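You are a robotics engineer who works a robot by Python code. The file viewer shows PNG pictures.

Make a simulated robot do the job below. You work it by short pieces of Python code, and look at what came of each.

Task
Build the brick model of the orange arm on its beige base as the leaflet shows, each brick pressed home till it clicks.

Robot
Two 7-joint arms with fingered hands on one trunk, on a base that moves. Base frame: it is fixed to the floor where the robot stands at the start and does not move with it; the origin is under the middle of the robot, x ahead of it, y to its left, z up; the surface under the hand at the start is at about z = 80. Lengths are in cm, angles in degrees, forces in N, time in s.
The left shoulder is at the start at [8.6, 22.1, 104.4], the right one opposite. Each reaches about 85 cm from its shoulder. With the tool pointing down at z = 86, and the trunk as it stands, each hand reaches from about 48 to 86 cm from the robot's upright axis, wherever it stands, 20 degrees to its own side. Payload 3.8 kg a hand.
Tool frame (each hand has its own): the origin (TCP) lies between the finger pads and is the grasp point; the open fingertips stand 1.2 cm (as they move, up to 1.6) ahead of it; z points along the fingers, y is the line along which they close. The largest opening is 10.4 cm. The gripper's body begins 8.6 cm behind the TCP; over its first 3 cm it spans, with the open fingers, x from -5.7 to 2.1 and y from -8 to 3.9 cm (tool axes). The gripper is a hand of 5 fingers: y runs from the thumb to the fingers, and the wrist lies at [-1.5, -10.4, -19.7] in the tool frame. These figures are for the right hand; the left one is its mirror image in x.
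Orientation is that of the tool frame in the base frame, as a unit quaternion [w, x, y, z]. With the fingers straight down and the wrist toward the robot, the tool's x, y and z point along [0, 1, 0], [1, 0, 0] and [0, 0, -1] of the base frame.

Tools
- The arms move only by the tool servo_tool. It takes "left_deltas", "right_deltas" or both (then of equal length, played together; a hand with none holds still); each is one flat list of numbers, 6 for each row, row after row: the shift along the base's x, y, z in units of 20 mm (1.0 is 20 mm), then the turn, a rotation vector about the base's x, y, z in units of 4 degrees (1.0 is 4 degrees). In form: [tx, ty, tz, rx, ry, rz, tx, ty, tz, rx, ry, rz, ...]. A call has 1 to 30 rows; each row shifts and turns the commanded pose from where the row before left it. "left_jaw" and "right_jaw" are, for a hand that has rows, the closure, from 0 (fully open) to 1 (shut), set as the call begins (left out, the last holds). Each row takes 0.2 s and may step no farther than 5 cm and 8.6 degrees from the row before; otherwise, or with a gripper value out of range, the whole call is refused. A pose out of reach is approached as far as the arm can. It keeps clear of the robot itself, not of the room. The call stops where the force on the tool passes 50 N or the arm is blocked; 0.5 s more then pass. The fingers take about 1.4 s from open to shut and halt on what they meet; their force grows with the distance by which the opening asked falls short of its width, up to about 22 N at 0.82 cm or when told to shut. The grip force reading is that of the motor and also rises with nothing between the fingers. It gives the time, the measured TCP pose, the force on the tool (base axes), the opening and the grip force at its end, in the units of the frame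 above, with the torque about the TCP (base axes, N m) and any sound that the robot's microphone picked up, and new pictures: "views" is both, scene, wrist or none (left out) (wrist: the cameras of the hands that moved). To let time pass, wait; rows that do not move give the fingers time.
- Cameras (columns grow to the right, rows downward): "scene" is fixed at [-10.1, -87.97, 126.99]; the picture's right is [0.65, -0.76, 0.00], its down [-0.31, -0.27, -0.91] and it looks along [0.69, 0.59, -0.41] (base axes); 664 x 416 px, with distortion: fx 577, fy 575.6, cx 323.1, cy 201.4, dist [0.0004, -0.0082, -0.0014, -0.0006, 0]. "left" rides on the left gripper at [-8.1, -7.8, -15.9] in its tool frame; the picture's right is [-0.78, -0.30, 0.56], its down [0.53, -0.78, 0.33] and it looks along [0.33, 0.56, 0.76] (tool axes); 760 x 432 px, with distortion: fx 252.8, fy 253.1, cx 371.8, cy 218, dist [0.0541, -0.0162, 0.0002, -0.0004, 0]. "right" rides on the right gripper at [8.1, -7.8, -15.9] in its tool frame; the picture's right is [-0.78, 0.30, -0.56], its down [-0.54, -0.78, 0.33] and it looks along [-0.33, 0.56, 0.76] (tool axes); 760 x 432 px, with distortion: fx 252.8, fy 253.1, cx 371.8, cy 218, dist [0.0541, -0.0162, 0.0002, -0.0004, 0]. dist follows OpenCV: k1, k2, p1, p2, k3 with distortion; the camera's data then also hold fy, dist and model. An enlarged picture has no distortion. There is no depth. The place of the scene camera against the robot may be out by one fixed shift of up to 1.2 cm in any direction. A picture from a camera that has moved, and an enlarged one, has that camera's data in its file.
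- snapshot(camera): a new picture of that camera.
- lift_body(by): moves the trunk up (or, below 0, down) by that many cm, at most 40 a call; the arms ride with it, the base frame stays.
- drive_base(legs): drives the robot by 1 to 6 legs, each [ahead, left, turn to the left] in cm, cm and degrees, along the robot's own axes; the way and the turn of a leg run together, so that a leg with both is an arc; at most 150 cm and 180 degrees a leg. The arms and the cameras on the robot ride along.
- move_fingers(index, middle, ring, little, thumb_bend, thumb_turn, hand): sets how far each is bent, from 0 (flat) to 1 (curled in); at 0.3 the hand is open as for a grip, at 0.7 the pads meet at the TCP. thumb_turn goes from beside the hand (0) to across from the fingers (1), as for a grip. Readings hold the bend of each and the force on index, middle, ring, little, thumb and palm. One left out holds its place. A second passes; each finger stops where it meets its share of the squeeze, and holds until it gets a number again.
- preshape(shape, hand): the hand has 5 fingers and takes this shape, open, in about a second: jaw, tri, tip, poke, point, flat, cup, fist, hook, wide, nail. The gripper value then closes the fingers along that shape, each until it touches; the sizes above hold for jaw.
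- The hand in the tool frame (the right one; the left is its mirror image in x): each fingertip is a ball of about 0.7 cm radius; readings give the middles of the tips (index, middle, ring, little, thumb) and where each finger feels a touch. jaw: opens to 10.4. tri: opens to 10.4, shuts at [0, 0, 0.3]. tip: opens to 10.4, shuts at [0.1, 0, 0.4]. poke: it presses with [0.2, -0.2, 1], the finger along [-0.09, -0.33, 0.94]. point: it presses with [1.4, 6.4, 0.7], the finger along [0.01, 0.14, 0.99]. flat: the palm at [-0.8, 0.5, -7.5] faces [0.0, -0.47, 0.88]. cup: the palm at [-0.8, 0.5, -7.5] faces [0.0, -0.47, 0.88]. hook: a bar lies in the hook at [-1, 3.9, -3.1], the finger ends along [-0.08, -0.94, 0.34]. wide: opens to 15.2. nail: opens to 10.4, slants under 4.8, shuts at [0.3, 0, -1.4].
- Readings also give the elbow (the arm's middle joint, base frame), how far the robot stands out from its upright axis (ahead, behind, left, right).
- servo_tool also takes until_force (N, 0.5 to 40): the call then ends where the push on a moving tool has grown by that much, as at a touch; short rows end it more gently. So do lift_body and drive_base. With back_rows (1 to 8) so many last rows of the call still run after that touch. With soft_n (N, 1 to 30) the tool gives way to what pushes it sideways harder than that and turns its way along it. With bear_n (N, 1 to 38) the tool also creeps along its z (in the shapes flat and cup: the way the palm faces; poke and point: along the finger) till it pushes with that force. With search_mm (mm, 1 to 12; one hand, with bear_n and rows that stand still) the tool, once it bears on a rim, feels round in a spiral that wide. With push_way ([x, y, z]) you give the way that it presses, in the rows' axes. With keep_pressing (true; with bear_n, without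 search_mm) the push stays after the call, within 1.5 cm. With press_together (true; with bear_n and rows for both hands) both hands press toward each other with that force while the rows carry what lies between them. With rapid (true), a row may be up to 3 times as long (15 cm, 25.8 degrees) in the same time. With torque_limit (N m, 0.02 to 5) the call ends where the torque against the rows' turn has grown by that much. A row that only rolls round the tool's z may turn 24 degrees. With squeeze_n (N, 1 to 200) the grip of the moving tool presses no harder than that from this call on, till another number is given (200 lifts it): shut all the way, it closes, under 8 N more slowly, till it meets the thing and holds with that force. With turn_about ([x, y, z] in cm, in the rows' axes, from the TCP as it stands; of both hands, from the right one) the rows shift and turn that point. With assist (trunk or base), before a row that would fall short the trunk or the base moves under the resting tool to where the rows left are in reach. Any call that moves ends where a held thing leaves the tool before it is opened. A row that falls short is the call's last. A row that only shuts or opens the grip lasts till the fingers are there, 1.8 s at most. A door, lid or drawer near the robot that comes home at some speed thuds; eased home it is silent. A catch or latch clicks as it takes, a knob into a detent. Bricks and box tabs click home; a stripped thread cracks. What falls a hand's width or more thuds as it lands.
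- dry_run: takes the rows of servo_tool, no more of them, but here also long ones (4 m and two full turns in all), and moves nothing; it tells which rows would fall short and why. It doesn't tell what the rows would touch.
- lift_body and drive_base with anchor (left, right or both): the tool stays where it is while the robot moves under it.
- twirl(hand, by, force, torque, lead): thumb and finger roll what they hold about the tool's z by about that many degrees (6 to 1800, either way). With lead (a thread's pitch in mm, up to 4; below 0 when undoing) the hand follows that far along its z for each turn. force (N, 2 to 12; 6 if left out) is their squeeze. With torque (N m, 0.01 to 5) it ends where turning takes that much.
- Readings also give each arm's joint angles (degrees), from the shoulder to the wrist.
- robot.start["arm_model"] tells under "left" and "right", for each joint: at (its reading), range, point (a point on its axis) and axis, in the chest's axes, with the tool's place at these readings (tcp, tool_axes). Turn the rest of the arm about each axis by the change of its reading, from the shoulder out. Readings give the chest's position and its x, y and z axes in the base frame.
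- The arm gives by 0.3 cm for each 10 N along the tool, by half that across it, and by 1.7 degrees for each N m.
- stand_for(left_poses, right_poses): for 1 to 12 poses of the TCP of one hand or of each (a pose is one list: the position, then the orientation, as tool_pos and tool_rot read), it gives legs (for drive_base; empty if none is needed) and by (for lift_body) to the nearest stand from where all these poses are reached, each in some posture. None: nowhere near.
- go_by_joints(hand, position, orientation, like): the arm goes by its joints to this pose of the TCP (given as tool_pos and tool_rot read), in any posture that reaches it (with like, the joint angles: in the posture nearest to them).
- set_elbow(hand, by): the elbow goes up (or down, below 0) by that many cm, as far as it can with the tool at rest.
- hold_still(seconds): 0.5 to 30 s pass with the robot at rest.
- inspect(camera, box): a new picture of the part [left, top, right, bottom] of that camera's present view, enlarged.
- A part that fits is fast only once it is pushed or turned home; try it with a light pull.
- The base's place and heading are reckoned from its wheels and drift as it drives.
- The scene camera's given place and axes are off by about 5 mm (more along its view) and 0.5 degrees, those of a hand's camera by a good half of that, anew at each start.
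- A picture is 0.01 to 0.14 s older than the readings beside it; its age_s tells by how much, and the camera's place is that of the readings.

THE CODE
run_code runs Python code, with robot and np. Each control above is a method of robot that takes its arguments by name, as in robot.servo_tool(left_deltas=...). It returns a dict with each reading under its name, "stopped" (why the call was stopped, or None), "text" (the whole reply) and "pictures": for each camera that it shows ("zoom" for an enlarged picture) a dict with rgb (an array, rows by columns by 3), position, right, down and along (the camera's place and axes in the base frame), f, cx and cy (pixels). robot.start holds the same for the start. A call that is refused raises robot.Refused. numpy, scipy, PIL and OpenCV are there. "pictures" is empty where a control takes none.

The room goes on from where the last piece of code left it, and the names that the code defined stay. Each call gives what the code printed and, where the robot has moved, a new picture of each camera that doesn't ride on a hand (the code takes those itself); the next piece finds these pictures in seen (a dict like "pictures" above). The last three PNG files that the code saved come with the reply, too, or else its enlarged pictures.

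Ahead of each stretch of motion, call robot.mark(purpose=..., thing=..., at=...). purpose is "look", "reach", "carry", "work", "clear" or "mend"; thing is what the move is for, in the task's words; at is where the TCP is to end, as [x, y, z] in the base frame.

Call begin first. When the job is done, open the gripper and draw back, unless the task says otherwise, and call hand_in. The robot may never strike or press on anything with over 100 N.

Request:
begin()

```text
The code runs in /workdir/runs/start0.
time: 0.0
left_tool_pos: [59.62, -3.48, 105.73]
left_tool_rot: [-0.001, 0.707, 0.707, 0.0]
left_ft_force: [0.5, 0.1, 0.4]
left_torque: [0.0, -0.02, 0.0]
left_gripper_width: 10.36
left_grip_force: 0.0
left_shape: jaw
left_bend: [0.3, 0.3, 0.3, 0.3, 0.3, 0.97]
left_finger forces: [0.0, 0.1, 0.0, 0.1, 0.0, 0.0]
left_fingertips: [[-0.6, 5.84, 0.32], [1.08, 5.87, 0.42], [2.82, 5.97, -0.01], [4.33, 5.63, -1.87], [-0.01, -5.94, 0.23]]
left_joint angles: [101.2, 1.5, -46.5, 79.3, 36.9, -112.0, 49.7]
left_elbow: [37.99, 20.84, 104.34]
right_tool_pos: [33.01, -48.34, 112.49]
right_tool_rot: [-0.001, 0.707, 0.707, -0.001]
right_ft_force: [0.1, 0.1, 0.2]
right_torque: [0.02, 0.0, 0.01]
right_gripper_width: 10.33
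right_grip_force: 0.0
right_shape: jaw
right_bend: [0.3, 0.3, 0.3, 0.3, 0.3, 0.97]
right_finger forces: [0.1, 0.0, 0.1, 0.1, 0.1, 0.0]
right_fingertips: [[0.58, 5.83, 0.3], [-1.09, 5.87, 0.42], [-2.77, 5.88, 0.03], [-4.34, 5.75, -1.92], [0.02, -5.92, 0.17]]
right_joint angles: [-17.0, 80.7, 95.0, 107.0, 94.5, -115.2, 8.5]
right_elbow: [7.51, -51.42, 103.0]
trunk travel left (down, up): [-13.5, 32.1]
robot x, y, heading: [-0.29, -0.06, 0.1]
stands out: [67.1, 31.8, 29.1, 56.8]
chest position: [4.87, -0.1, 105.51]
chest axes: [[0.9638, 0.0, -0.2665], [0.0, 1.0, 0.0001], [0.2665, -0.0001, 0.9638]]
at 0 s; pictures: scene
```

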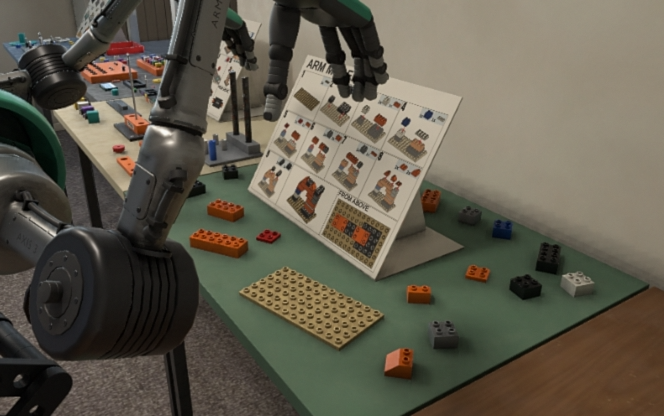

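```python
from PIL import Image
import os
print(robot.start.keys())
def save(p,name):
    Image.fromarray(np.asarray(p['rgb']).astype(np.uint8)).save(name)
r=robot.inspect(camera='scene',box=[240,45,470,285]); print(r['text']); 
p=r['pictures']['zoom']; print({k:v for k,v in p.items() if k!='rgb'}, p['rgb'].shape); save(p,'z1.png')
for c in ['left','right']:
    r=robot.snapshot(camera=c); p=r['pictures'][c]; print({k:v for k,v in p.items() if k!='rgb'}); save(p,c+'.png')
```

```text
dict_keys(['stopped', 'text', 'time', 'left_tool_pos', 'left_tool_rot', 'left_ft_force', 'left_torque', 'left_gripper_width', 'left_grip_force', 'left_shape', 'left_bend', 'left_finger forces', 'left_fingertips', 'left_joint angles', 'left_elbow', 'right_tool_pos', 'right_tool_rot', 'right_ft_force', 'right_torque', 'right_gripper_width', 'right_grip_force', 'right_shape', 'right_bend', 'right_finger forces', 'right_fingertips', 'right_joint angles', 'right_elbow', 'trunk travel left (down, up)', 'robot x, y, heading', 'stands out', 'chest position', 'chest axes', 'pictures', 'arm_model'])
1.73 times; it has an f, cx and cy of its own
{'position': array([-10.1 , -87.97, 126.99]), 'right': array([ 0.6524, -0.7579,  0.    ]), 'down': array([-0.3106, -0.2674, -0.9121]), 'along': array([ 0.6913,  0.595 , -0.4099]), 'f': 995.6, 'cx': 276.8, 'cy': 270.1, 'age_s': 0.094} (415, 664, 3)
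{'position': array([ 51.84, -11.57, 121.51]), 'right': array([-0.2963, -0.7758, -0.5571]), 'down': array([-0.777 ,  0.535 , -0.3319]), 'along': array([ 0.5556,  0.3344, -0.7613]), 'f': 252.8, 'cx': 371.8, 'cy': 218.0, 'fy': 253.1, 'dist': array([ 0.0541, -0.0162,  0.0002, -0.0004,  0.    ]), 'model': 'radial', 'age_s': 0.031}
{'position': array([ 25.37, -40.22, 128.17]), 'right': array([ 0.2958, -0.7768,  0.556 ]), 'down': array([-0.7776, -0.5338, -0.3323]), 'along': array([ 0.5549, -0.3341, -0.7619]), 'f': 252.8, 'cx': 371.8, 'cy': 218.0, 'fy': 253.1, 'dist': array([ 0.0541, -0.0162,  0.0002, -0.0004,  0.    ]), 'model': 'radial', 'age_s': 0.038}
at 0 s; pictures: z1.png, left.png, right.png
```

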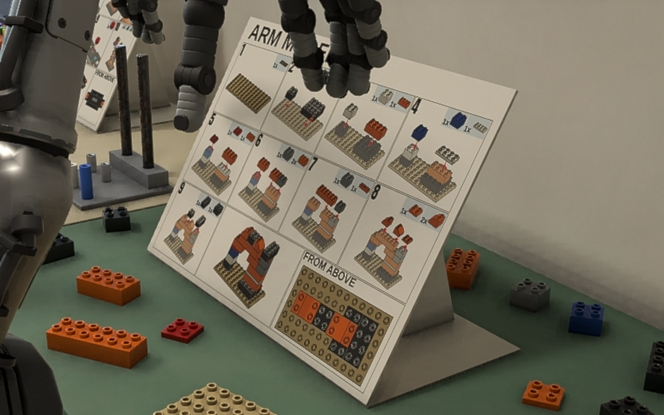

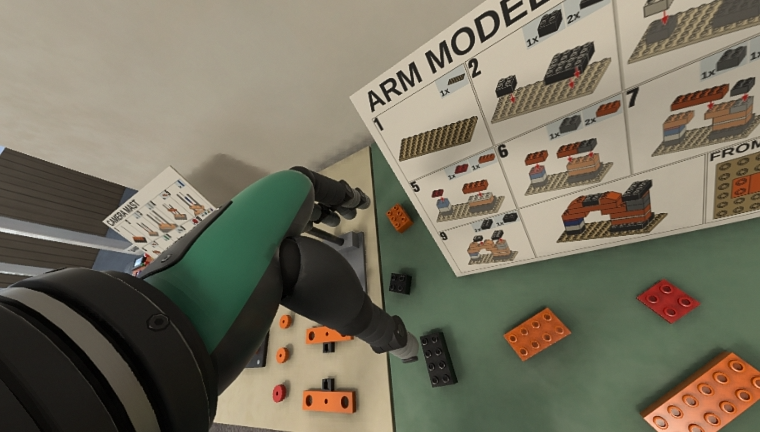

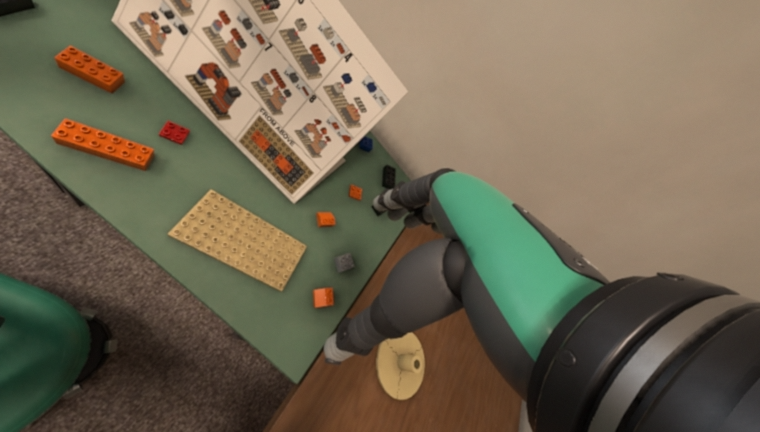

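```python
def zoom(cam,box,name):
    r=robot.inspect(camera=cam,box=box); p=r['pictures']['zoom']; save(p,name); return p
zoom('left',[440,0,640,130],'a.png')
zoom('left',[600,0,760,170],'b.png')
zoom('left',[420,110,640,260],'c.png')
```

```text
at 0 s; pictures: a.png, b.png, c.png
```

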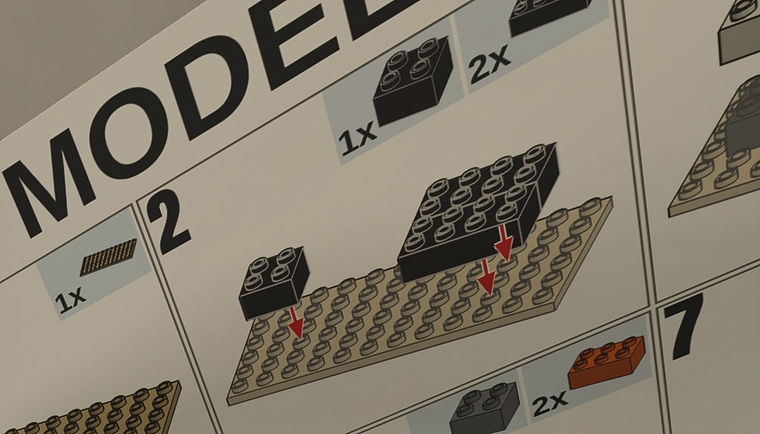

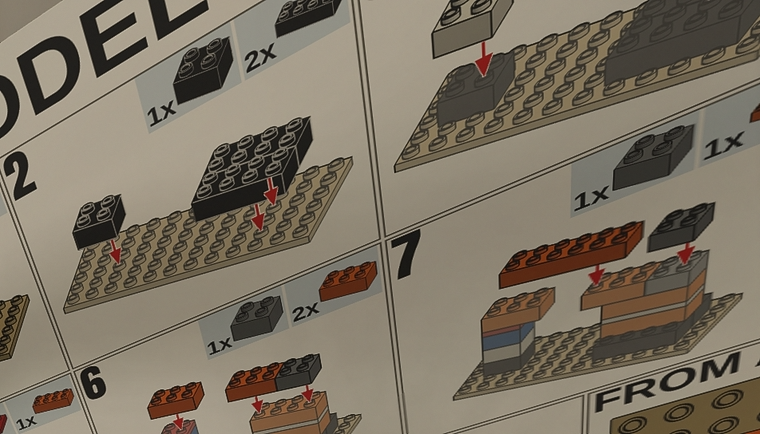

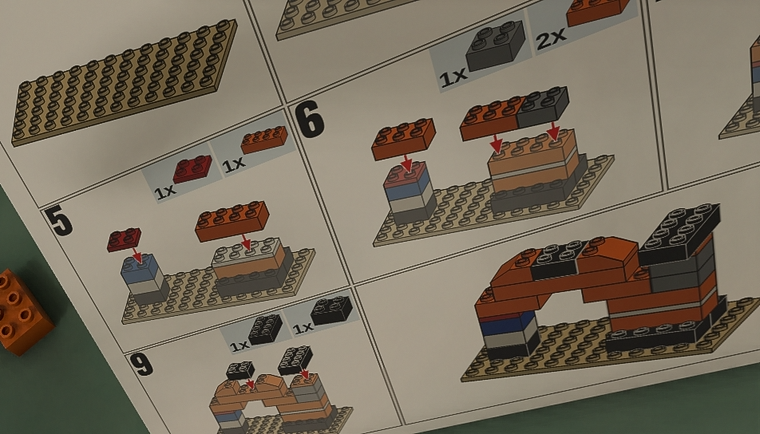

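```python
zoom('scene',[340,85,450,155],'a.png')
zoom('scene',[340,140,450,210],'b.png')
zoom('scene',[305,190,415,260],'c.png')
```

```text
at 0 s; pictures: a.png, b.png, c.png
```

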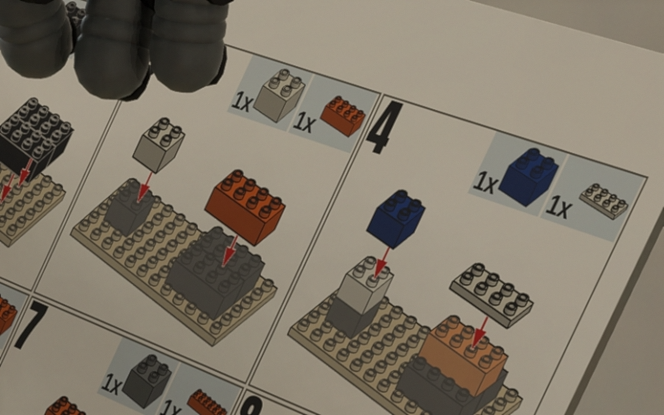

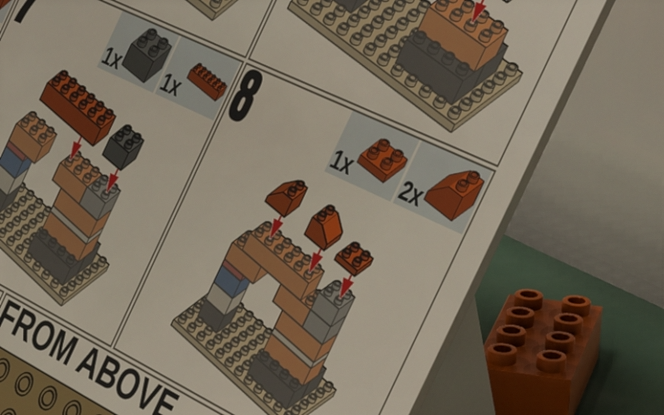

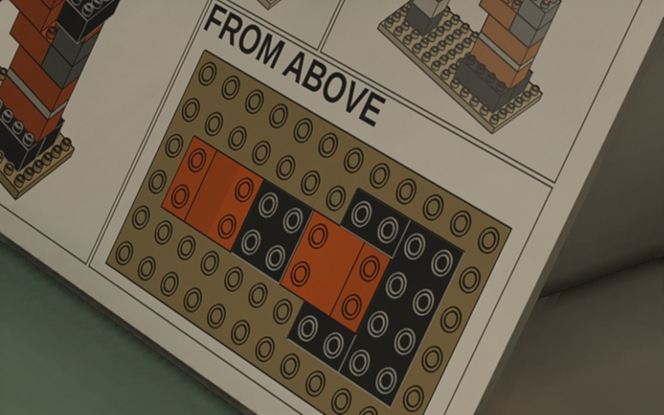

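```python
zoom('right',[260,0,400,80],'a.png')
zoom('right',[275,55,405,135],'b.png')
zoom('right',[225,110,355,200],'c.png')
```

```text
at 0 s; pictures: a.png, b.png, c.png
```

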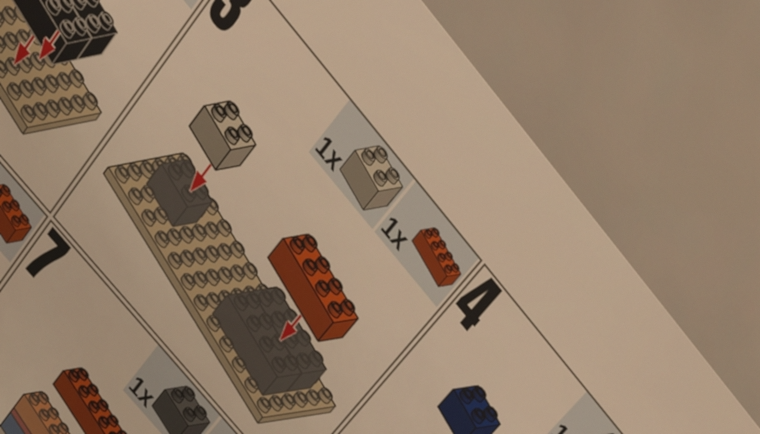

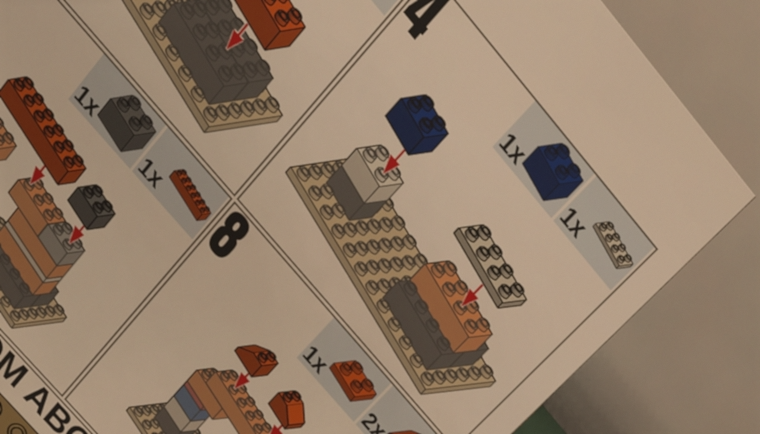

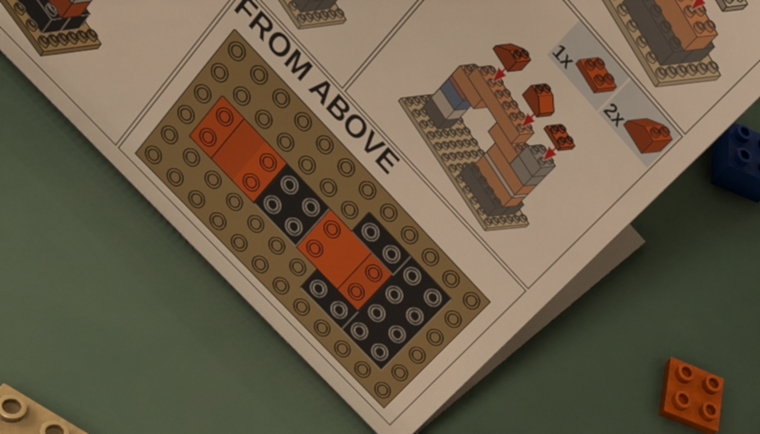

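```python
import cv2
from scipy.spatial.transform import Rotation as Rot
def camM(p): return np.array([p['right'],p['down'],p['along']],float)
def Kof(p): return np.array([[p['f'],0,p['cx']],[0,p.get('fy',p['f']),p['cy']],[0,0,1.]])
def distof(p): 
    d=p.get('dist'); return np.zeros(5) if d is None else np.array(d,float)
def proj(p,X):
    X=np.atleast_2d(np.array(X,float)); Xc=(X-p['position'])@camM(p).T
    x=Xc[:,0]/Xc[:,2]; y=Xc[:,1]/Xc[:,2]; k1,k2,p1,p2,k3=distof(p); r2=x*x+y*y
    g=1+k1*r2+k2*r2**2+k3*r2**3
    xd=x*g+2*p1*x*y+p2*(r2+2*x*x); yd=y*g+p1*(r2+2*y*y)+2*p2*x*y
    K=Kof(p); return np.c_[K[0,0]*xd+K[0,2],K[1,1]*yd+K[1,2]]
def ray(p,uv):
    uv=np.atleast_2d(np.array(uv,float))
    n=cv2.undistortPoints(uv.reshape(-1,1,2),Kof(p),distof(p)).reshape(-1,2)
    d=np.c_[n,np.ones(len(n))]@np.linalg.inv(camM(p)).T
    return d/np.linalg.norm(d,axis=1,keepdims=True)
def back(p,uv,z):
    d=ray(p,uv); t=(z-p['position'][2])/d[:,2]; return p['position']+d*t[:,None]
def tri(obs):
    A=np.zeros((3,3));b=np.zeros(3)
    for p,uv in obs:
        d=ray(p,uv)[0]; M=np.eye(3)-np.outer(d,d); A+=M; b+=M@p['position']
    X=np.linalg.solve(A,b); return X,[np.round(proj(p,X)[0]-uv,1) for p,uv in obs]
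np.set_printoptions(precision=2,suppress=True,linewidth=160)
S0=robot.snapshot(camera='scene')['pictures']['scene']; L0=robot.snapshot(camera='left')['pictures']['left']; R0=robot.snapshot(camera='right')['pictures']['right']
print(tri([(S0,(463,97)),(R0,(408,91))]))
print(tri([(S0,(375,279)),(R0,(294,203))]))
print(tri([(S0,(249,190)),(R0,(112,19)),(L0,(457,277))]))
print(tri([(S0,(307,54)),(L0,(350,96))]))
for a,b in [((239,292),(169,234)),((286,267),(211,190)),((384,316),(306,245)),((338,347),(282,290))]:
    print(tri([(S0,a),(R0,b)]))
zoom('scene',[170,150,400,360],'a.png');zoom('scene',[370,170,620,390],'b.png')
```

```text
(array([ 68.28, -48.1 , 105.67]), [array([-0.6,  0.9]), array([ 0.8, -0.6])])
(array([ 53.07, -43.88,  79.16]), [array([-1.7,  0.9]), array([ 1.4, -0.6])])
(array([63.44, -3.48, 80.18]), [array([-2.9, -1.7]), array([3.9, 5.3]), array([-1.7, -2.3])])
(array([ 78.21,  -7.57, 106.2 ]), [array([-0.3,  0.4]), array([-0.3, -0.9])])
(array([ 36.69, -30.8 ,  79.41]), [array([-2. ,  0.3]), array([ 2.4, -0.7])])
(array([ 46.43, -30.95,  79.33]), [array([-2.4,  0.7]), array([ 2.6, -0.7])])
(array([ 46.37, -50.33,  78.85]), [array([-1.8,  0.9]), array([ 1.3, -0.6])])
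(array([ 36.36, -50.19,  79.42]), [array([-1.9,  0.7]), array([ 1.4, -0.7])])
at 0 s; pictures: a.png, b.png
```

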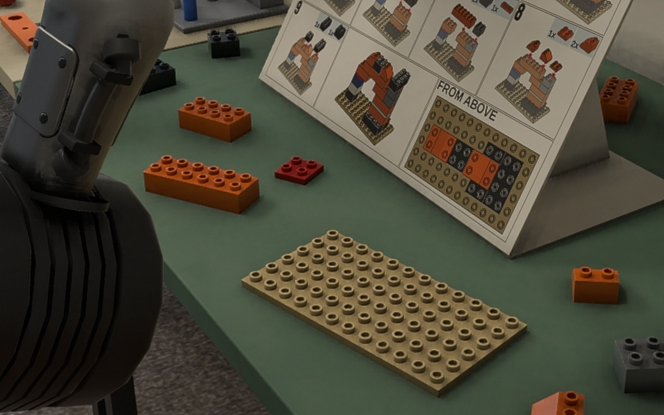

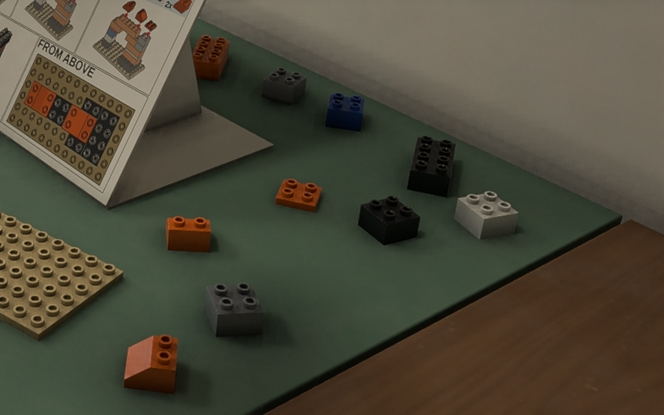

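```python
def rectify(cam,P0,corners_uv,W,H,sub,scale,name=None,boxpad=3):
    # corners_uv: TL,TR,BR,BL pixel in undistorted sense handled by rays
    pass
TL=np.array([78.21,-7.57,106.2]);TR=np.array([68.28,-48.1,105.67]);BR=np.array([53.07,-43.88,79.16]);BL=np.array([63.44,-3.48,80.18])
eu=((TR-TL)+(BR-BL))/2; ev=((BL-TL)+(BR-TR))/2
LW=np.linalg.norm(eu);LH=np.linalg.norm(ev); print(LW,LH)
eu/=LW; ev-=eu*(ev@eu); ev/=np.linalg.norm(ev); O=(TL+TR+BR+BL)/4-eu*LW/2-ev*LH/2
def warp(p,X):
    sh=X.shape[:2]; uv=proj(p,X.reshape(-1,3)).astype(np.float32)
    return cv2.remap(np.asarray(p['rgb']),uv[:,0].reshape(sh),uv[:,1].reshape(sh),cv2.INTER_CUBIC)
def planeview(cam,O,eu,ev,u0,u1,v0,v1,sc,P=None):
    P=P or robot.snapshot(camera=cam)['pictures'][cam]
    U,V=np.meshgrid(np.arange(u0,u1,1/sc),np.arange(v0,v1,1/sc))
    X=O+U[...,None]*eu+V[...,None]*ev
    uv=proj(P,X[::10,::10].reshape(-1,3)); h,w=P['rgb'].shape[:2]
    b=[max(0,uv[:,0].min()-3),max(0,uv[:,1].min()-3),min(w,uv[:,0].max()+3),min(h,uv[:,1].max()+3)]
    z=robot.inspect(camera=cam,box=[int(x) for x in b])['pictures']['zoom']
    return warp(z,X)
def sv(im,name,gamma=1):
    im=np.asarray(im)
    if gamma!=1: im=(255*(im/255.)**gamma).astype(np.uint8)
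    Image.fromarray(im).save(name)
sv(planeview('scene',O,eu,ev,0,LW,0,LH,25,S0),'a.png',0.7)
sv(planeview('left',O,eu,ev,0,LW,0,LH,25,L0),'b.png',0.7)
sv(planeview('right',O,eu,ev,0,LW,0,LH,25,R0),'c.png',0.7)
```

```text
41.72576362392905 30.52563430954384
at 0 s; pictures: a.png, b.png, c.png
```

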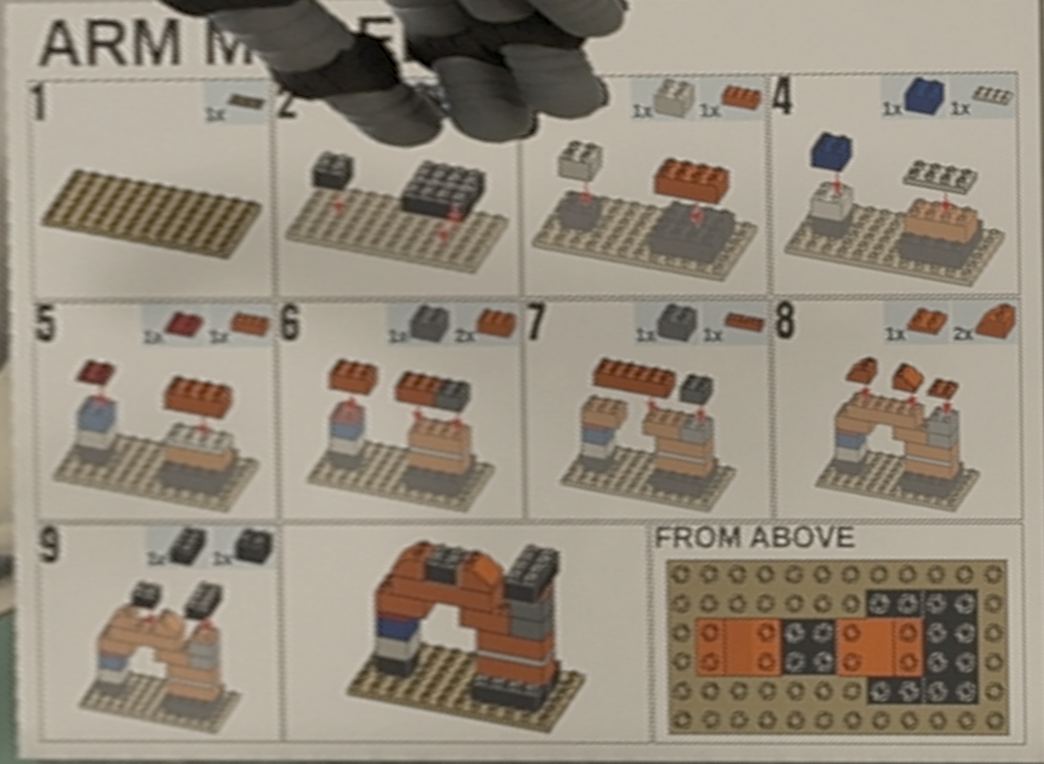

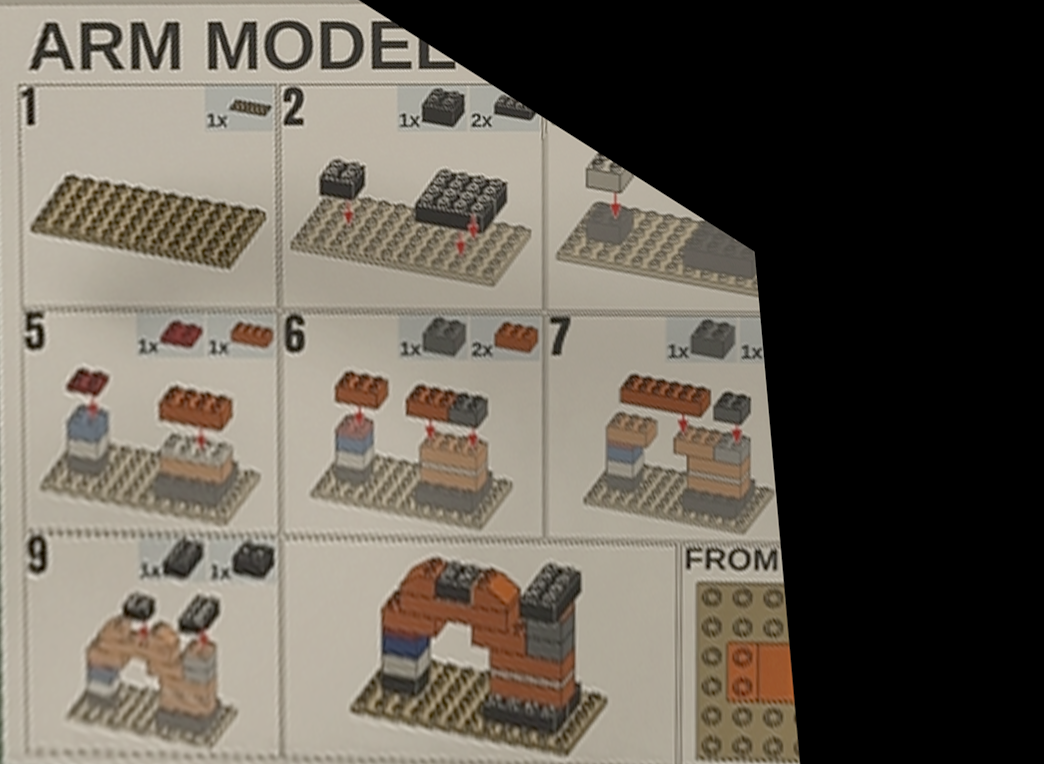

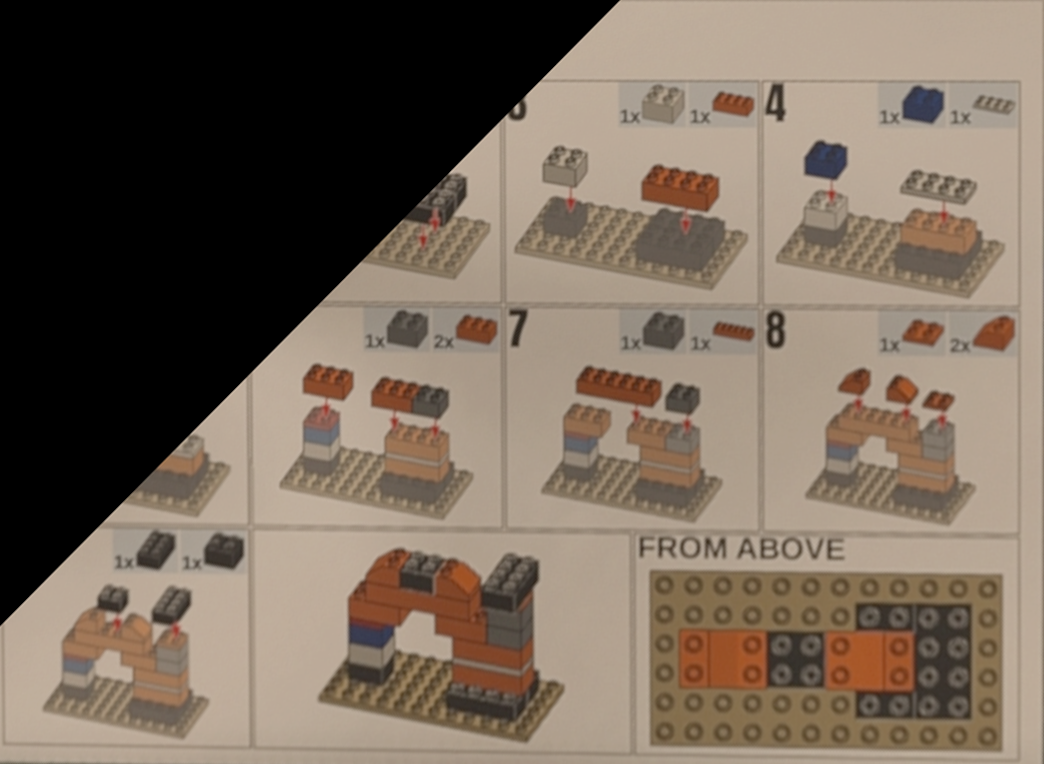

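```python
sv(planeview('left',O,eu,ev,11,27,21.5,30.5,70,L0),'a.png',0.6)
sv(planeview('left',O,eu,ev,11,22,3.3,12.5,90,L0),'b.png',0.6)
sv(planeview('left',O,eu,ev,11,32,12.5,21.5,60,L0),'c.png',0.6)
```

```text
at 0 s; pictures: a.png, b.png, c.png
```

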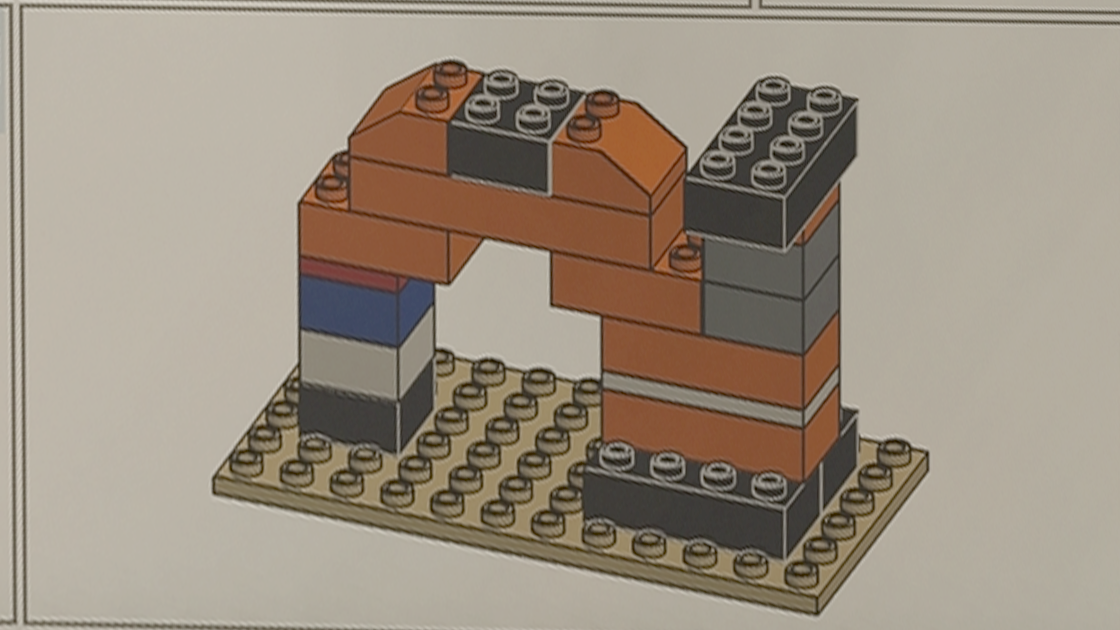

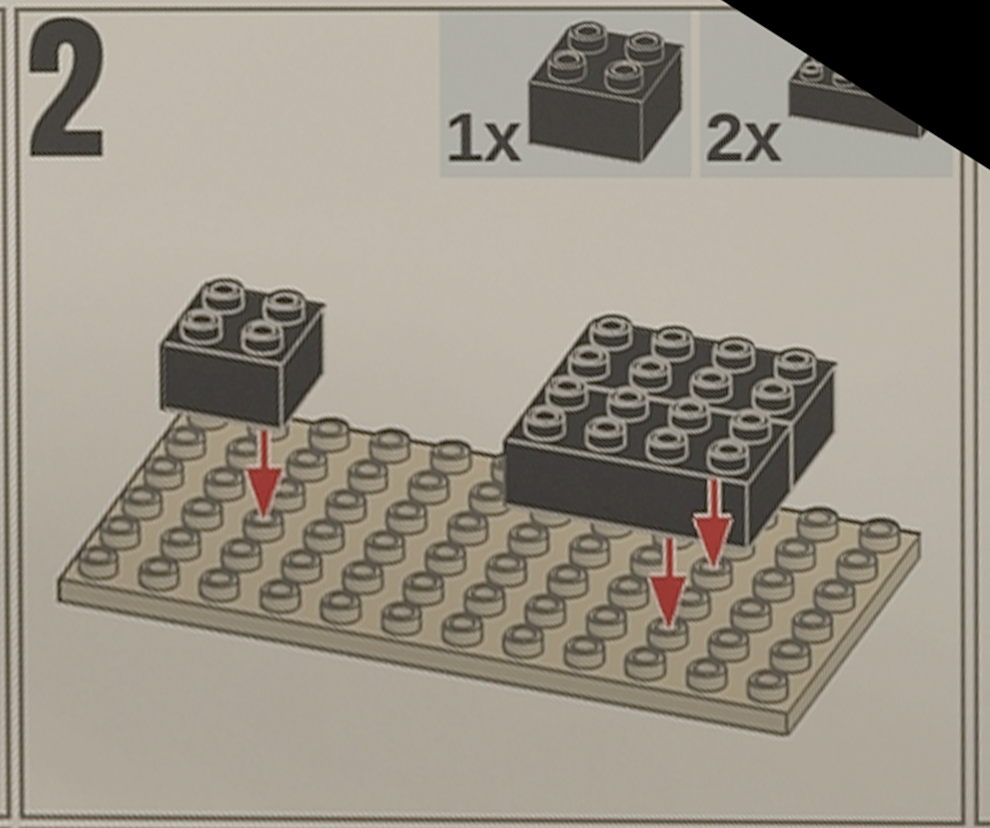

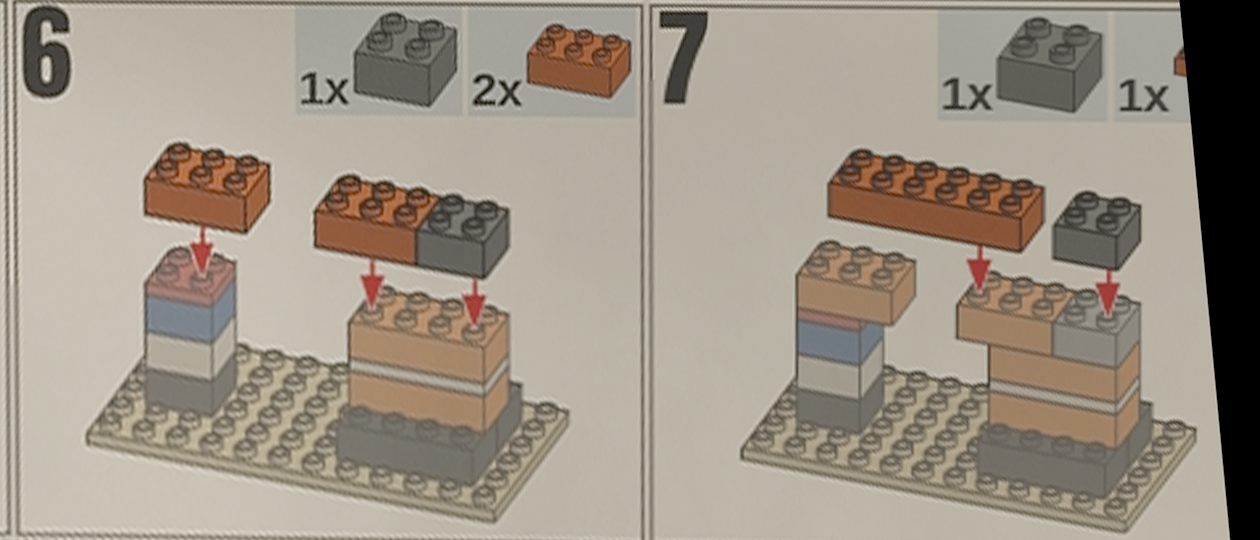

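```python
sv(planeview('scene',O,eu,ev,30.5,41,12,21,90,S0),'a.png',0.6)
sv(planeview('left',O,eu,ev,0.5,11.5,21.3,30.5,90,L0),'b.png',0.6)
sv(planeview('scene',O,eu,ev,26,41,21,30,70,S0),'c.png',0.6)
```

```text
at 0 s; pictures: a.png, b.png, c.png
```

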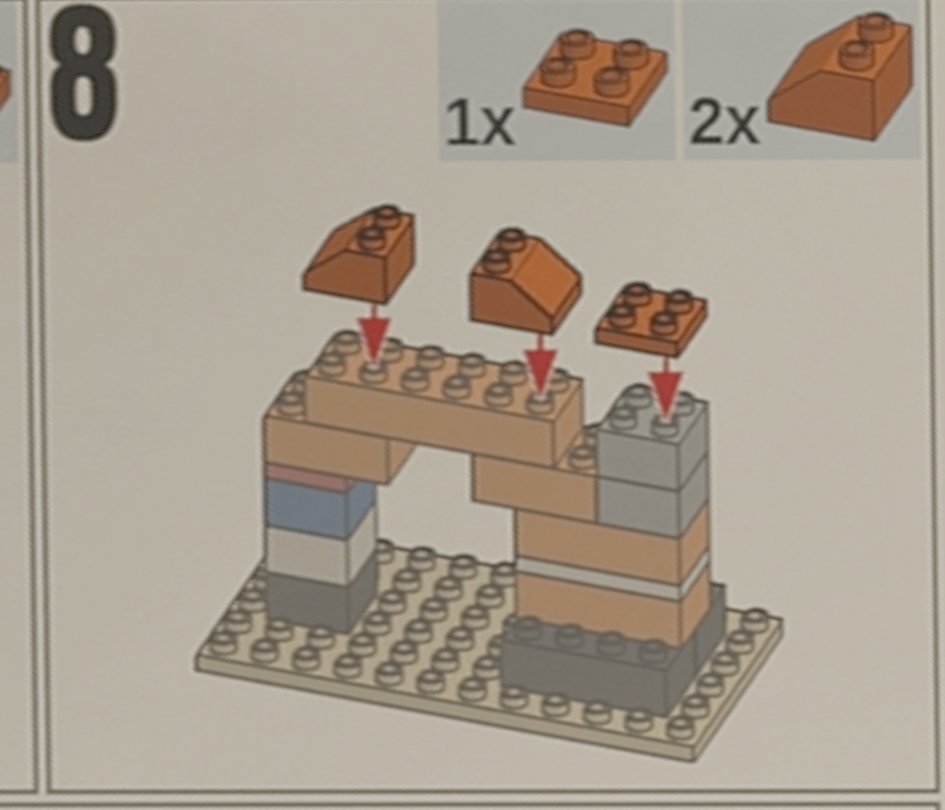

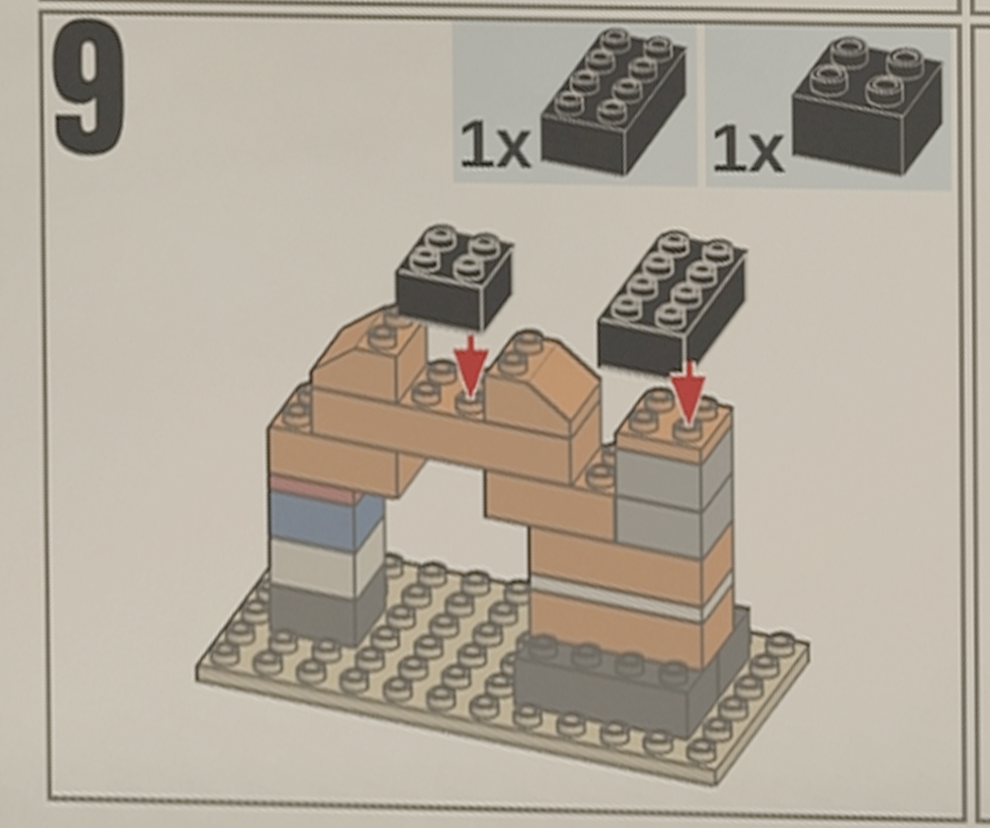

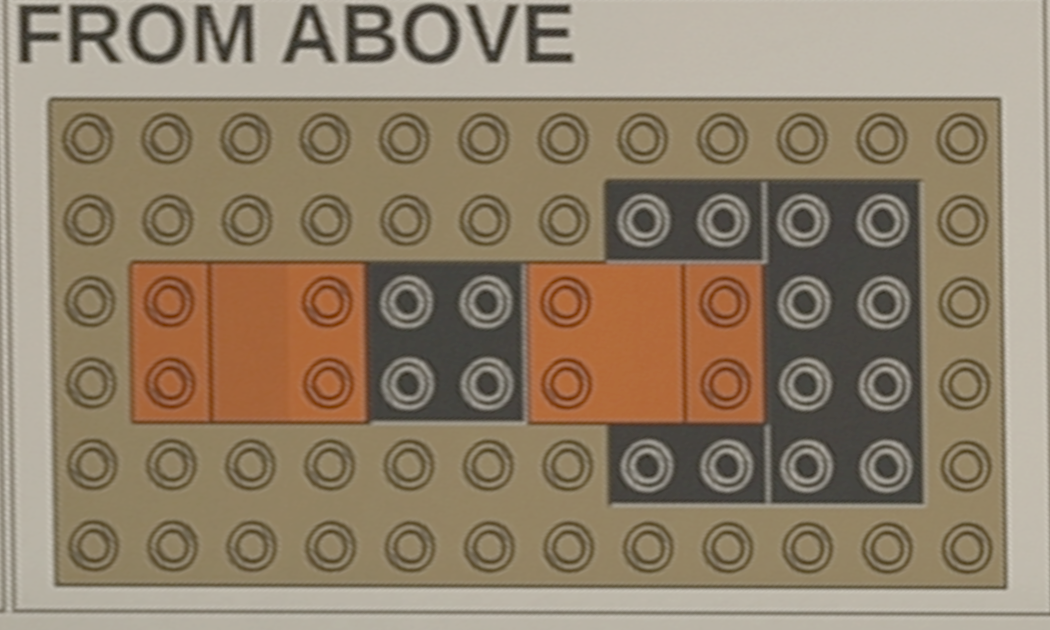

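```python
def topmap(P,x0,x1,y0,y1,z,sc,grid=5):
    # image up = +x, image right = -y
    Y,Xx=np.meshgrid(np.arange(y1,y0,-1/sc),np.arange(x1,x0,-1/sc))
    X=np.dstack([Xx,Y,np.full_like(Y,z)])
    im=warp(P,X); d=(X-P['position'])@P['along']; n=np.linalg.norm(X-P['position'],axis=2)
    im[d/n<0.4]=0
    im=(255*(im/255.)**0.7).astype(np.uint8).copy()
    if grid:
      for x in np.arange(np.ceil(x0/grid)*grid,x1,grid):
        r=int((x1-x)*sc); cv2.line(im,(0,r),(12,r),(255,255,0),1); cv2.putText(im,'%g'%x,(14,r+4),0,0.4,(255,255,0),1)
        for y in np.arange(np.ceil(y0/grid)*grid,y1,grid):
            cv2.circle(im,(int((y1-y)*sc),r),1,(255,255,0),-1)
      for y in np.arange(np.ceil(y0/grid)*grid,y1,grid):
        c=int((y1-y)*sc); cv2.putText(im,'%g'%y,(c-10,12),0,0.4,(255,255,0),1)
    return im
sv(topmap(S0,20,100,-85,30,81,9),'a.png');sv(topmap(L0,20,100,-85,30,81,9),'b.png');sv(topmap(R0,20,100,-85,30,81,9),'c.png')
```

```text
at 0 s; pictures: a.png, b.png, c.png
```

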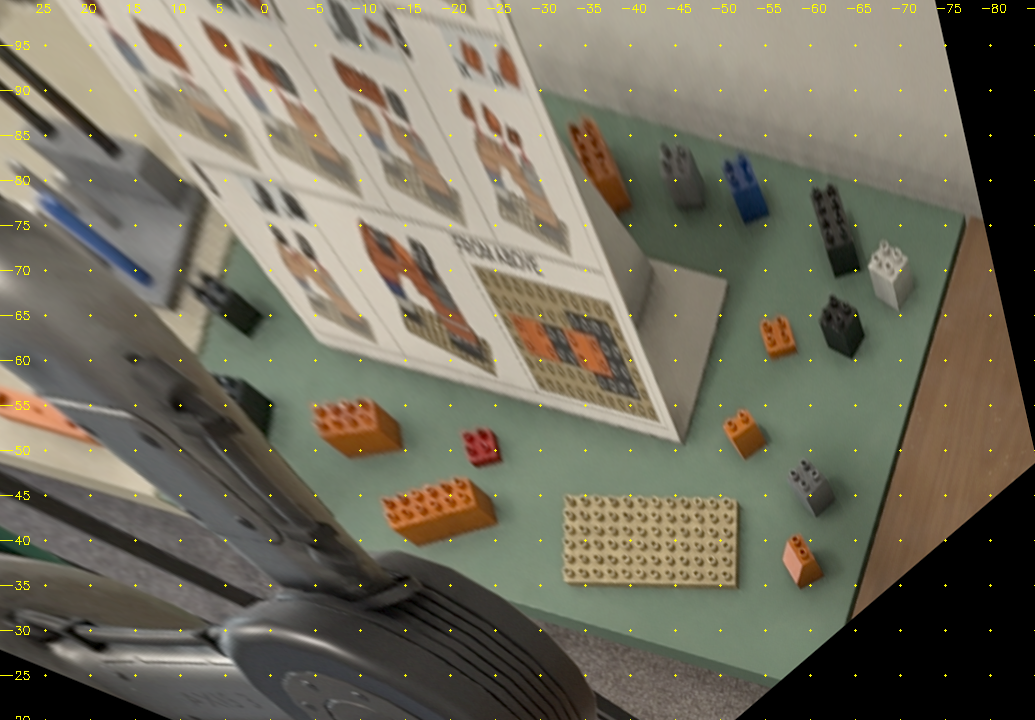

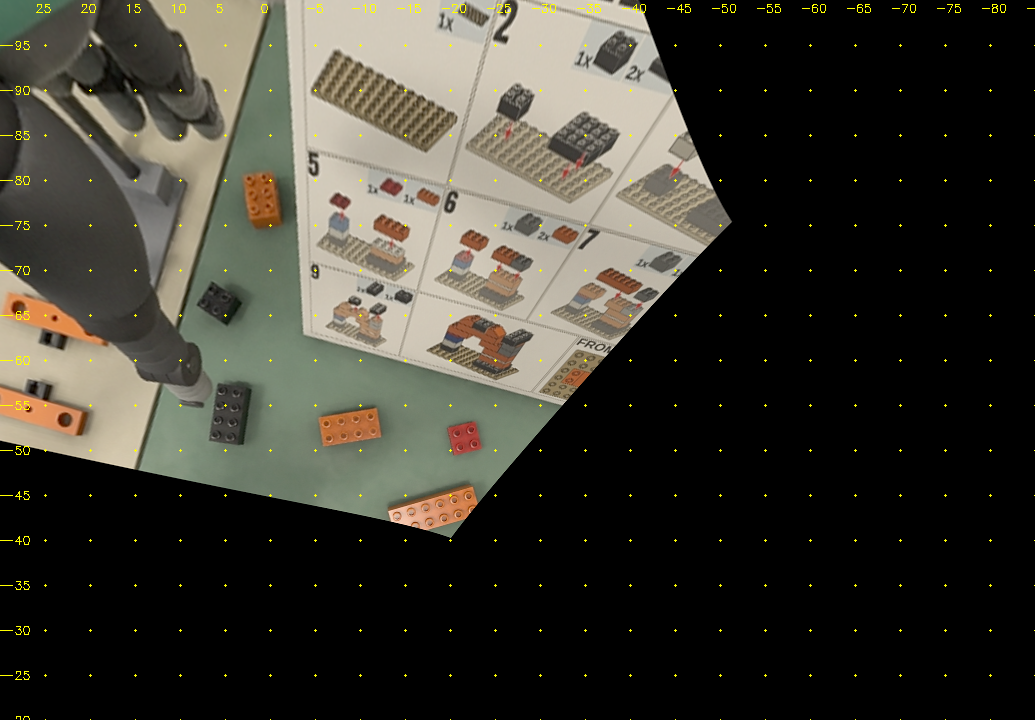

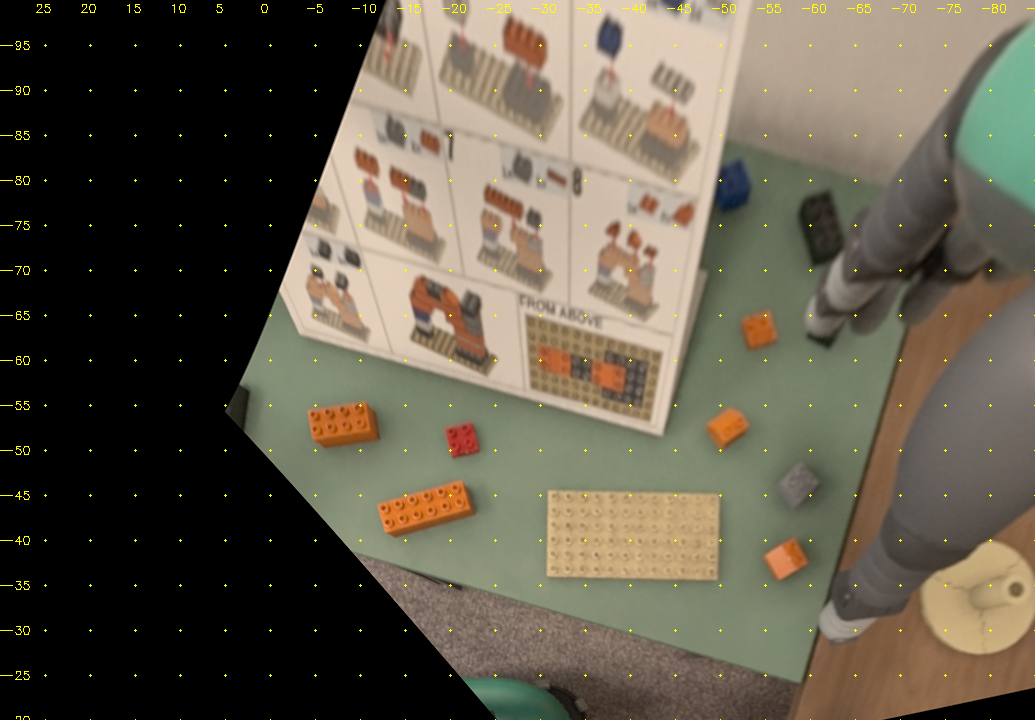

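```python
import json
print(json.dumps(robot.start['arm_model'],default=lambda o:np.asarray(o).tolist()))
print([m for m in dir(robot) if not m.startswith('_')])
p=zoom('scene',[385,170,525,290],'a.png'); sv(p['rgb'],'a.png',0.6)
p=zoom('left',[340,130,480,310],'b.png'); sv(p['rgb'],'b.png',0.6)
p=zoom('scene',[0,0,330,210],'c.png'); sv(p['rgb'],'c.png',0.7)
```

```text
{"left": {"at": [101.24, 1.47, -46.46, 79.27, 36.93, -112.0, 49.7], "range": [[-66.0, 170.0], [-23.0, 147.0], [-147.0, 147.0], [2.0, 144.0], [-164.0, 164.0], [-115.0, 115.0], [-172.0, 172.0]], "point": [[3.96, 15.22, 0.02], [3.96, 22.12, 0.02], [12.55, 22.35, 1.73], [32.25, 20.73, 7.72], [35.88, 13.79, 15.3], [37.41, -1.99, 31.0], [41.77, -1.99, 27.64]], "axis": [[0.0, -1.0, 0.0001], [-0.1951, 0.0001, 0.9808], [-0.9805, -0.0257, -0.1951], [0.1588, -0.6887, -0.7074], [-0.0685, 0.7071, -0.7038], [-0.4649, -0.6468, -0.6046], [-0.7928, 0.0001, 0.6095]], "slides": [false, false, false, false, false, false, false], "tcp": [52.73, -3.49, 14.77], "tool_axes": [[0.0001, 1.0, -0.0001], [0.9639, 0.0, 0.2664], [0.2664, -0.0001, -0.9639]]}, "right": {"at": [-17.01, 80.72, 95.0, 107.0, 94.46, -115.17, 8.54], "range": [[-66.0, 170.0], [-23.0, 147.0], [-147.0, 147.0], [2.0, 144.0], [-164.0, 164.0], [-115.0, 115.0], [-172.0, 172.0]], "point": [[3.96, -15.19, 0.02], [3.96, -22.1, 0.02], [3.55, -30.74, -1.33], [3.19, -51.39, -1.62], [5.42, -52.9, 8.95], [10.08, -49.89, 30.55], [14.44, -49.89, 27.19]], "axis": [[0.0, -1.0, 0.0001], [-0.9563, 0.0001, 0.2923], [-0.0472, -0.9869, -0.154], [-0.9778, 0.0141, 0.2089], [0.2088, 0.1352, 0.9686], [0.0906, -0.9888, 0.1185], [0.7925, -0.0005, -0.6099]], "slides": [false, false, false, false, false, false, false], "tcp": [25.39, -48.4, 14.31], "tool_axes": [[0.0, 1.0, -0.0008], [0.964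, 0.0003, 0.2659], [0.2659, -0.0008, -0.964]]}}
['Refused', 'start']
at 0 s; pictures: a.png, b.png, c.png
```

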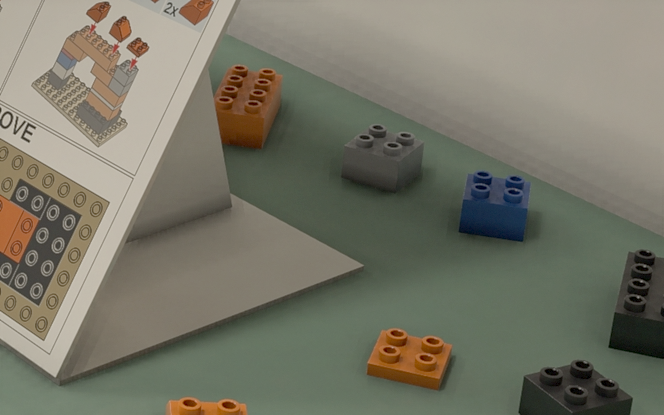

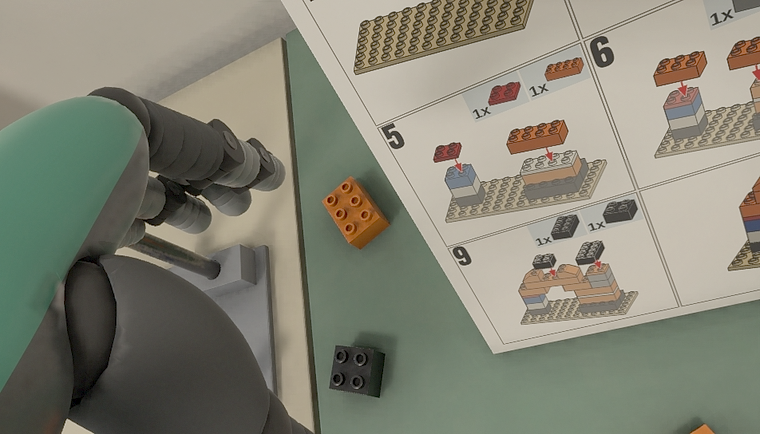

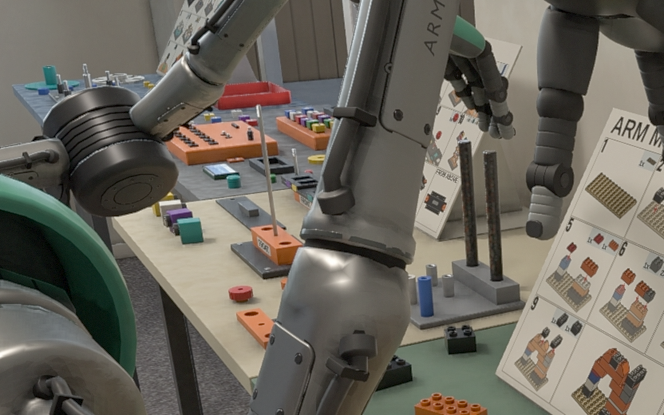

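```python
ZS=zoom('scene',[232,258,392,354],'a.png')
ZR=zoom('right',[160,182,315,298],'b.png')
print(ZS['f'],ZR['f'])
```

```text
2392.9 953.9
at 0 s; pictures: a.png, b.png
```

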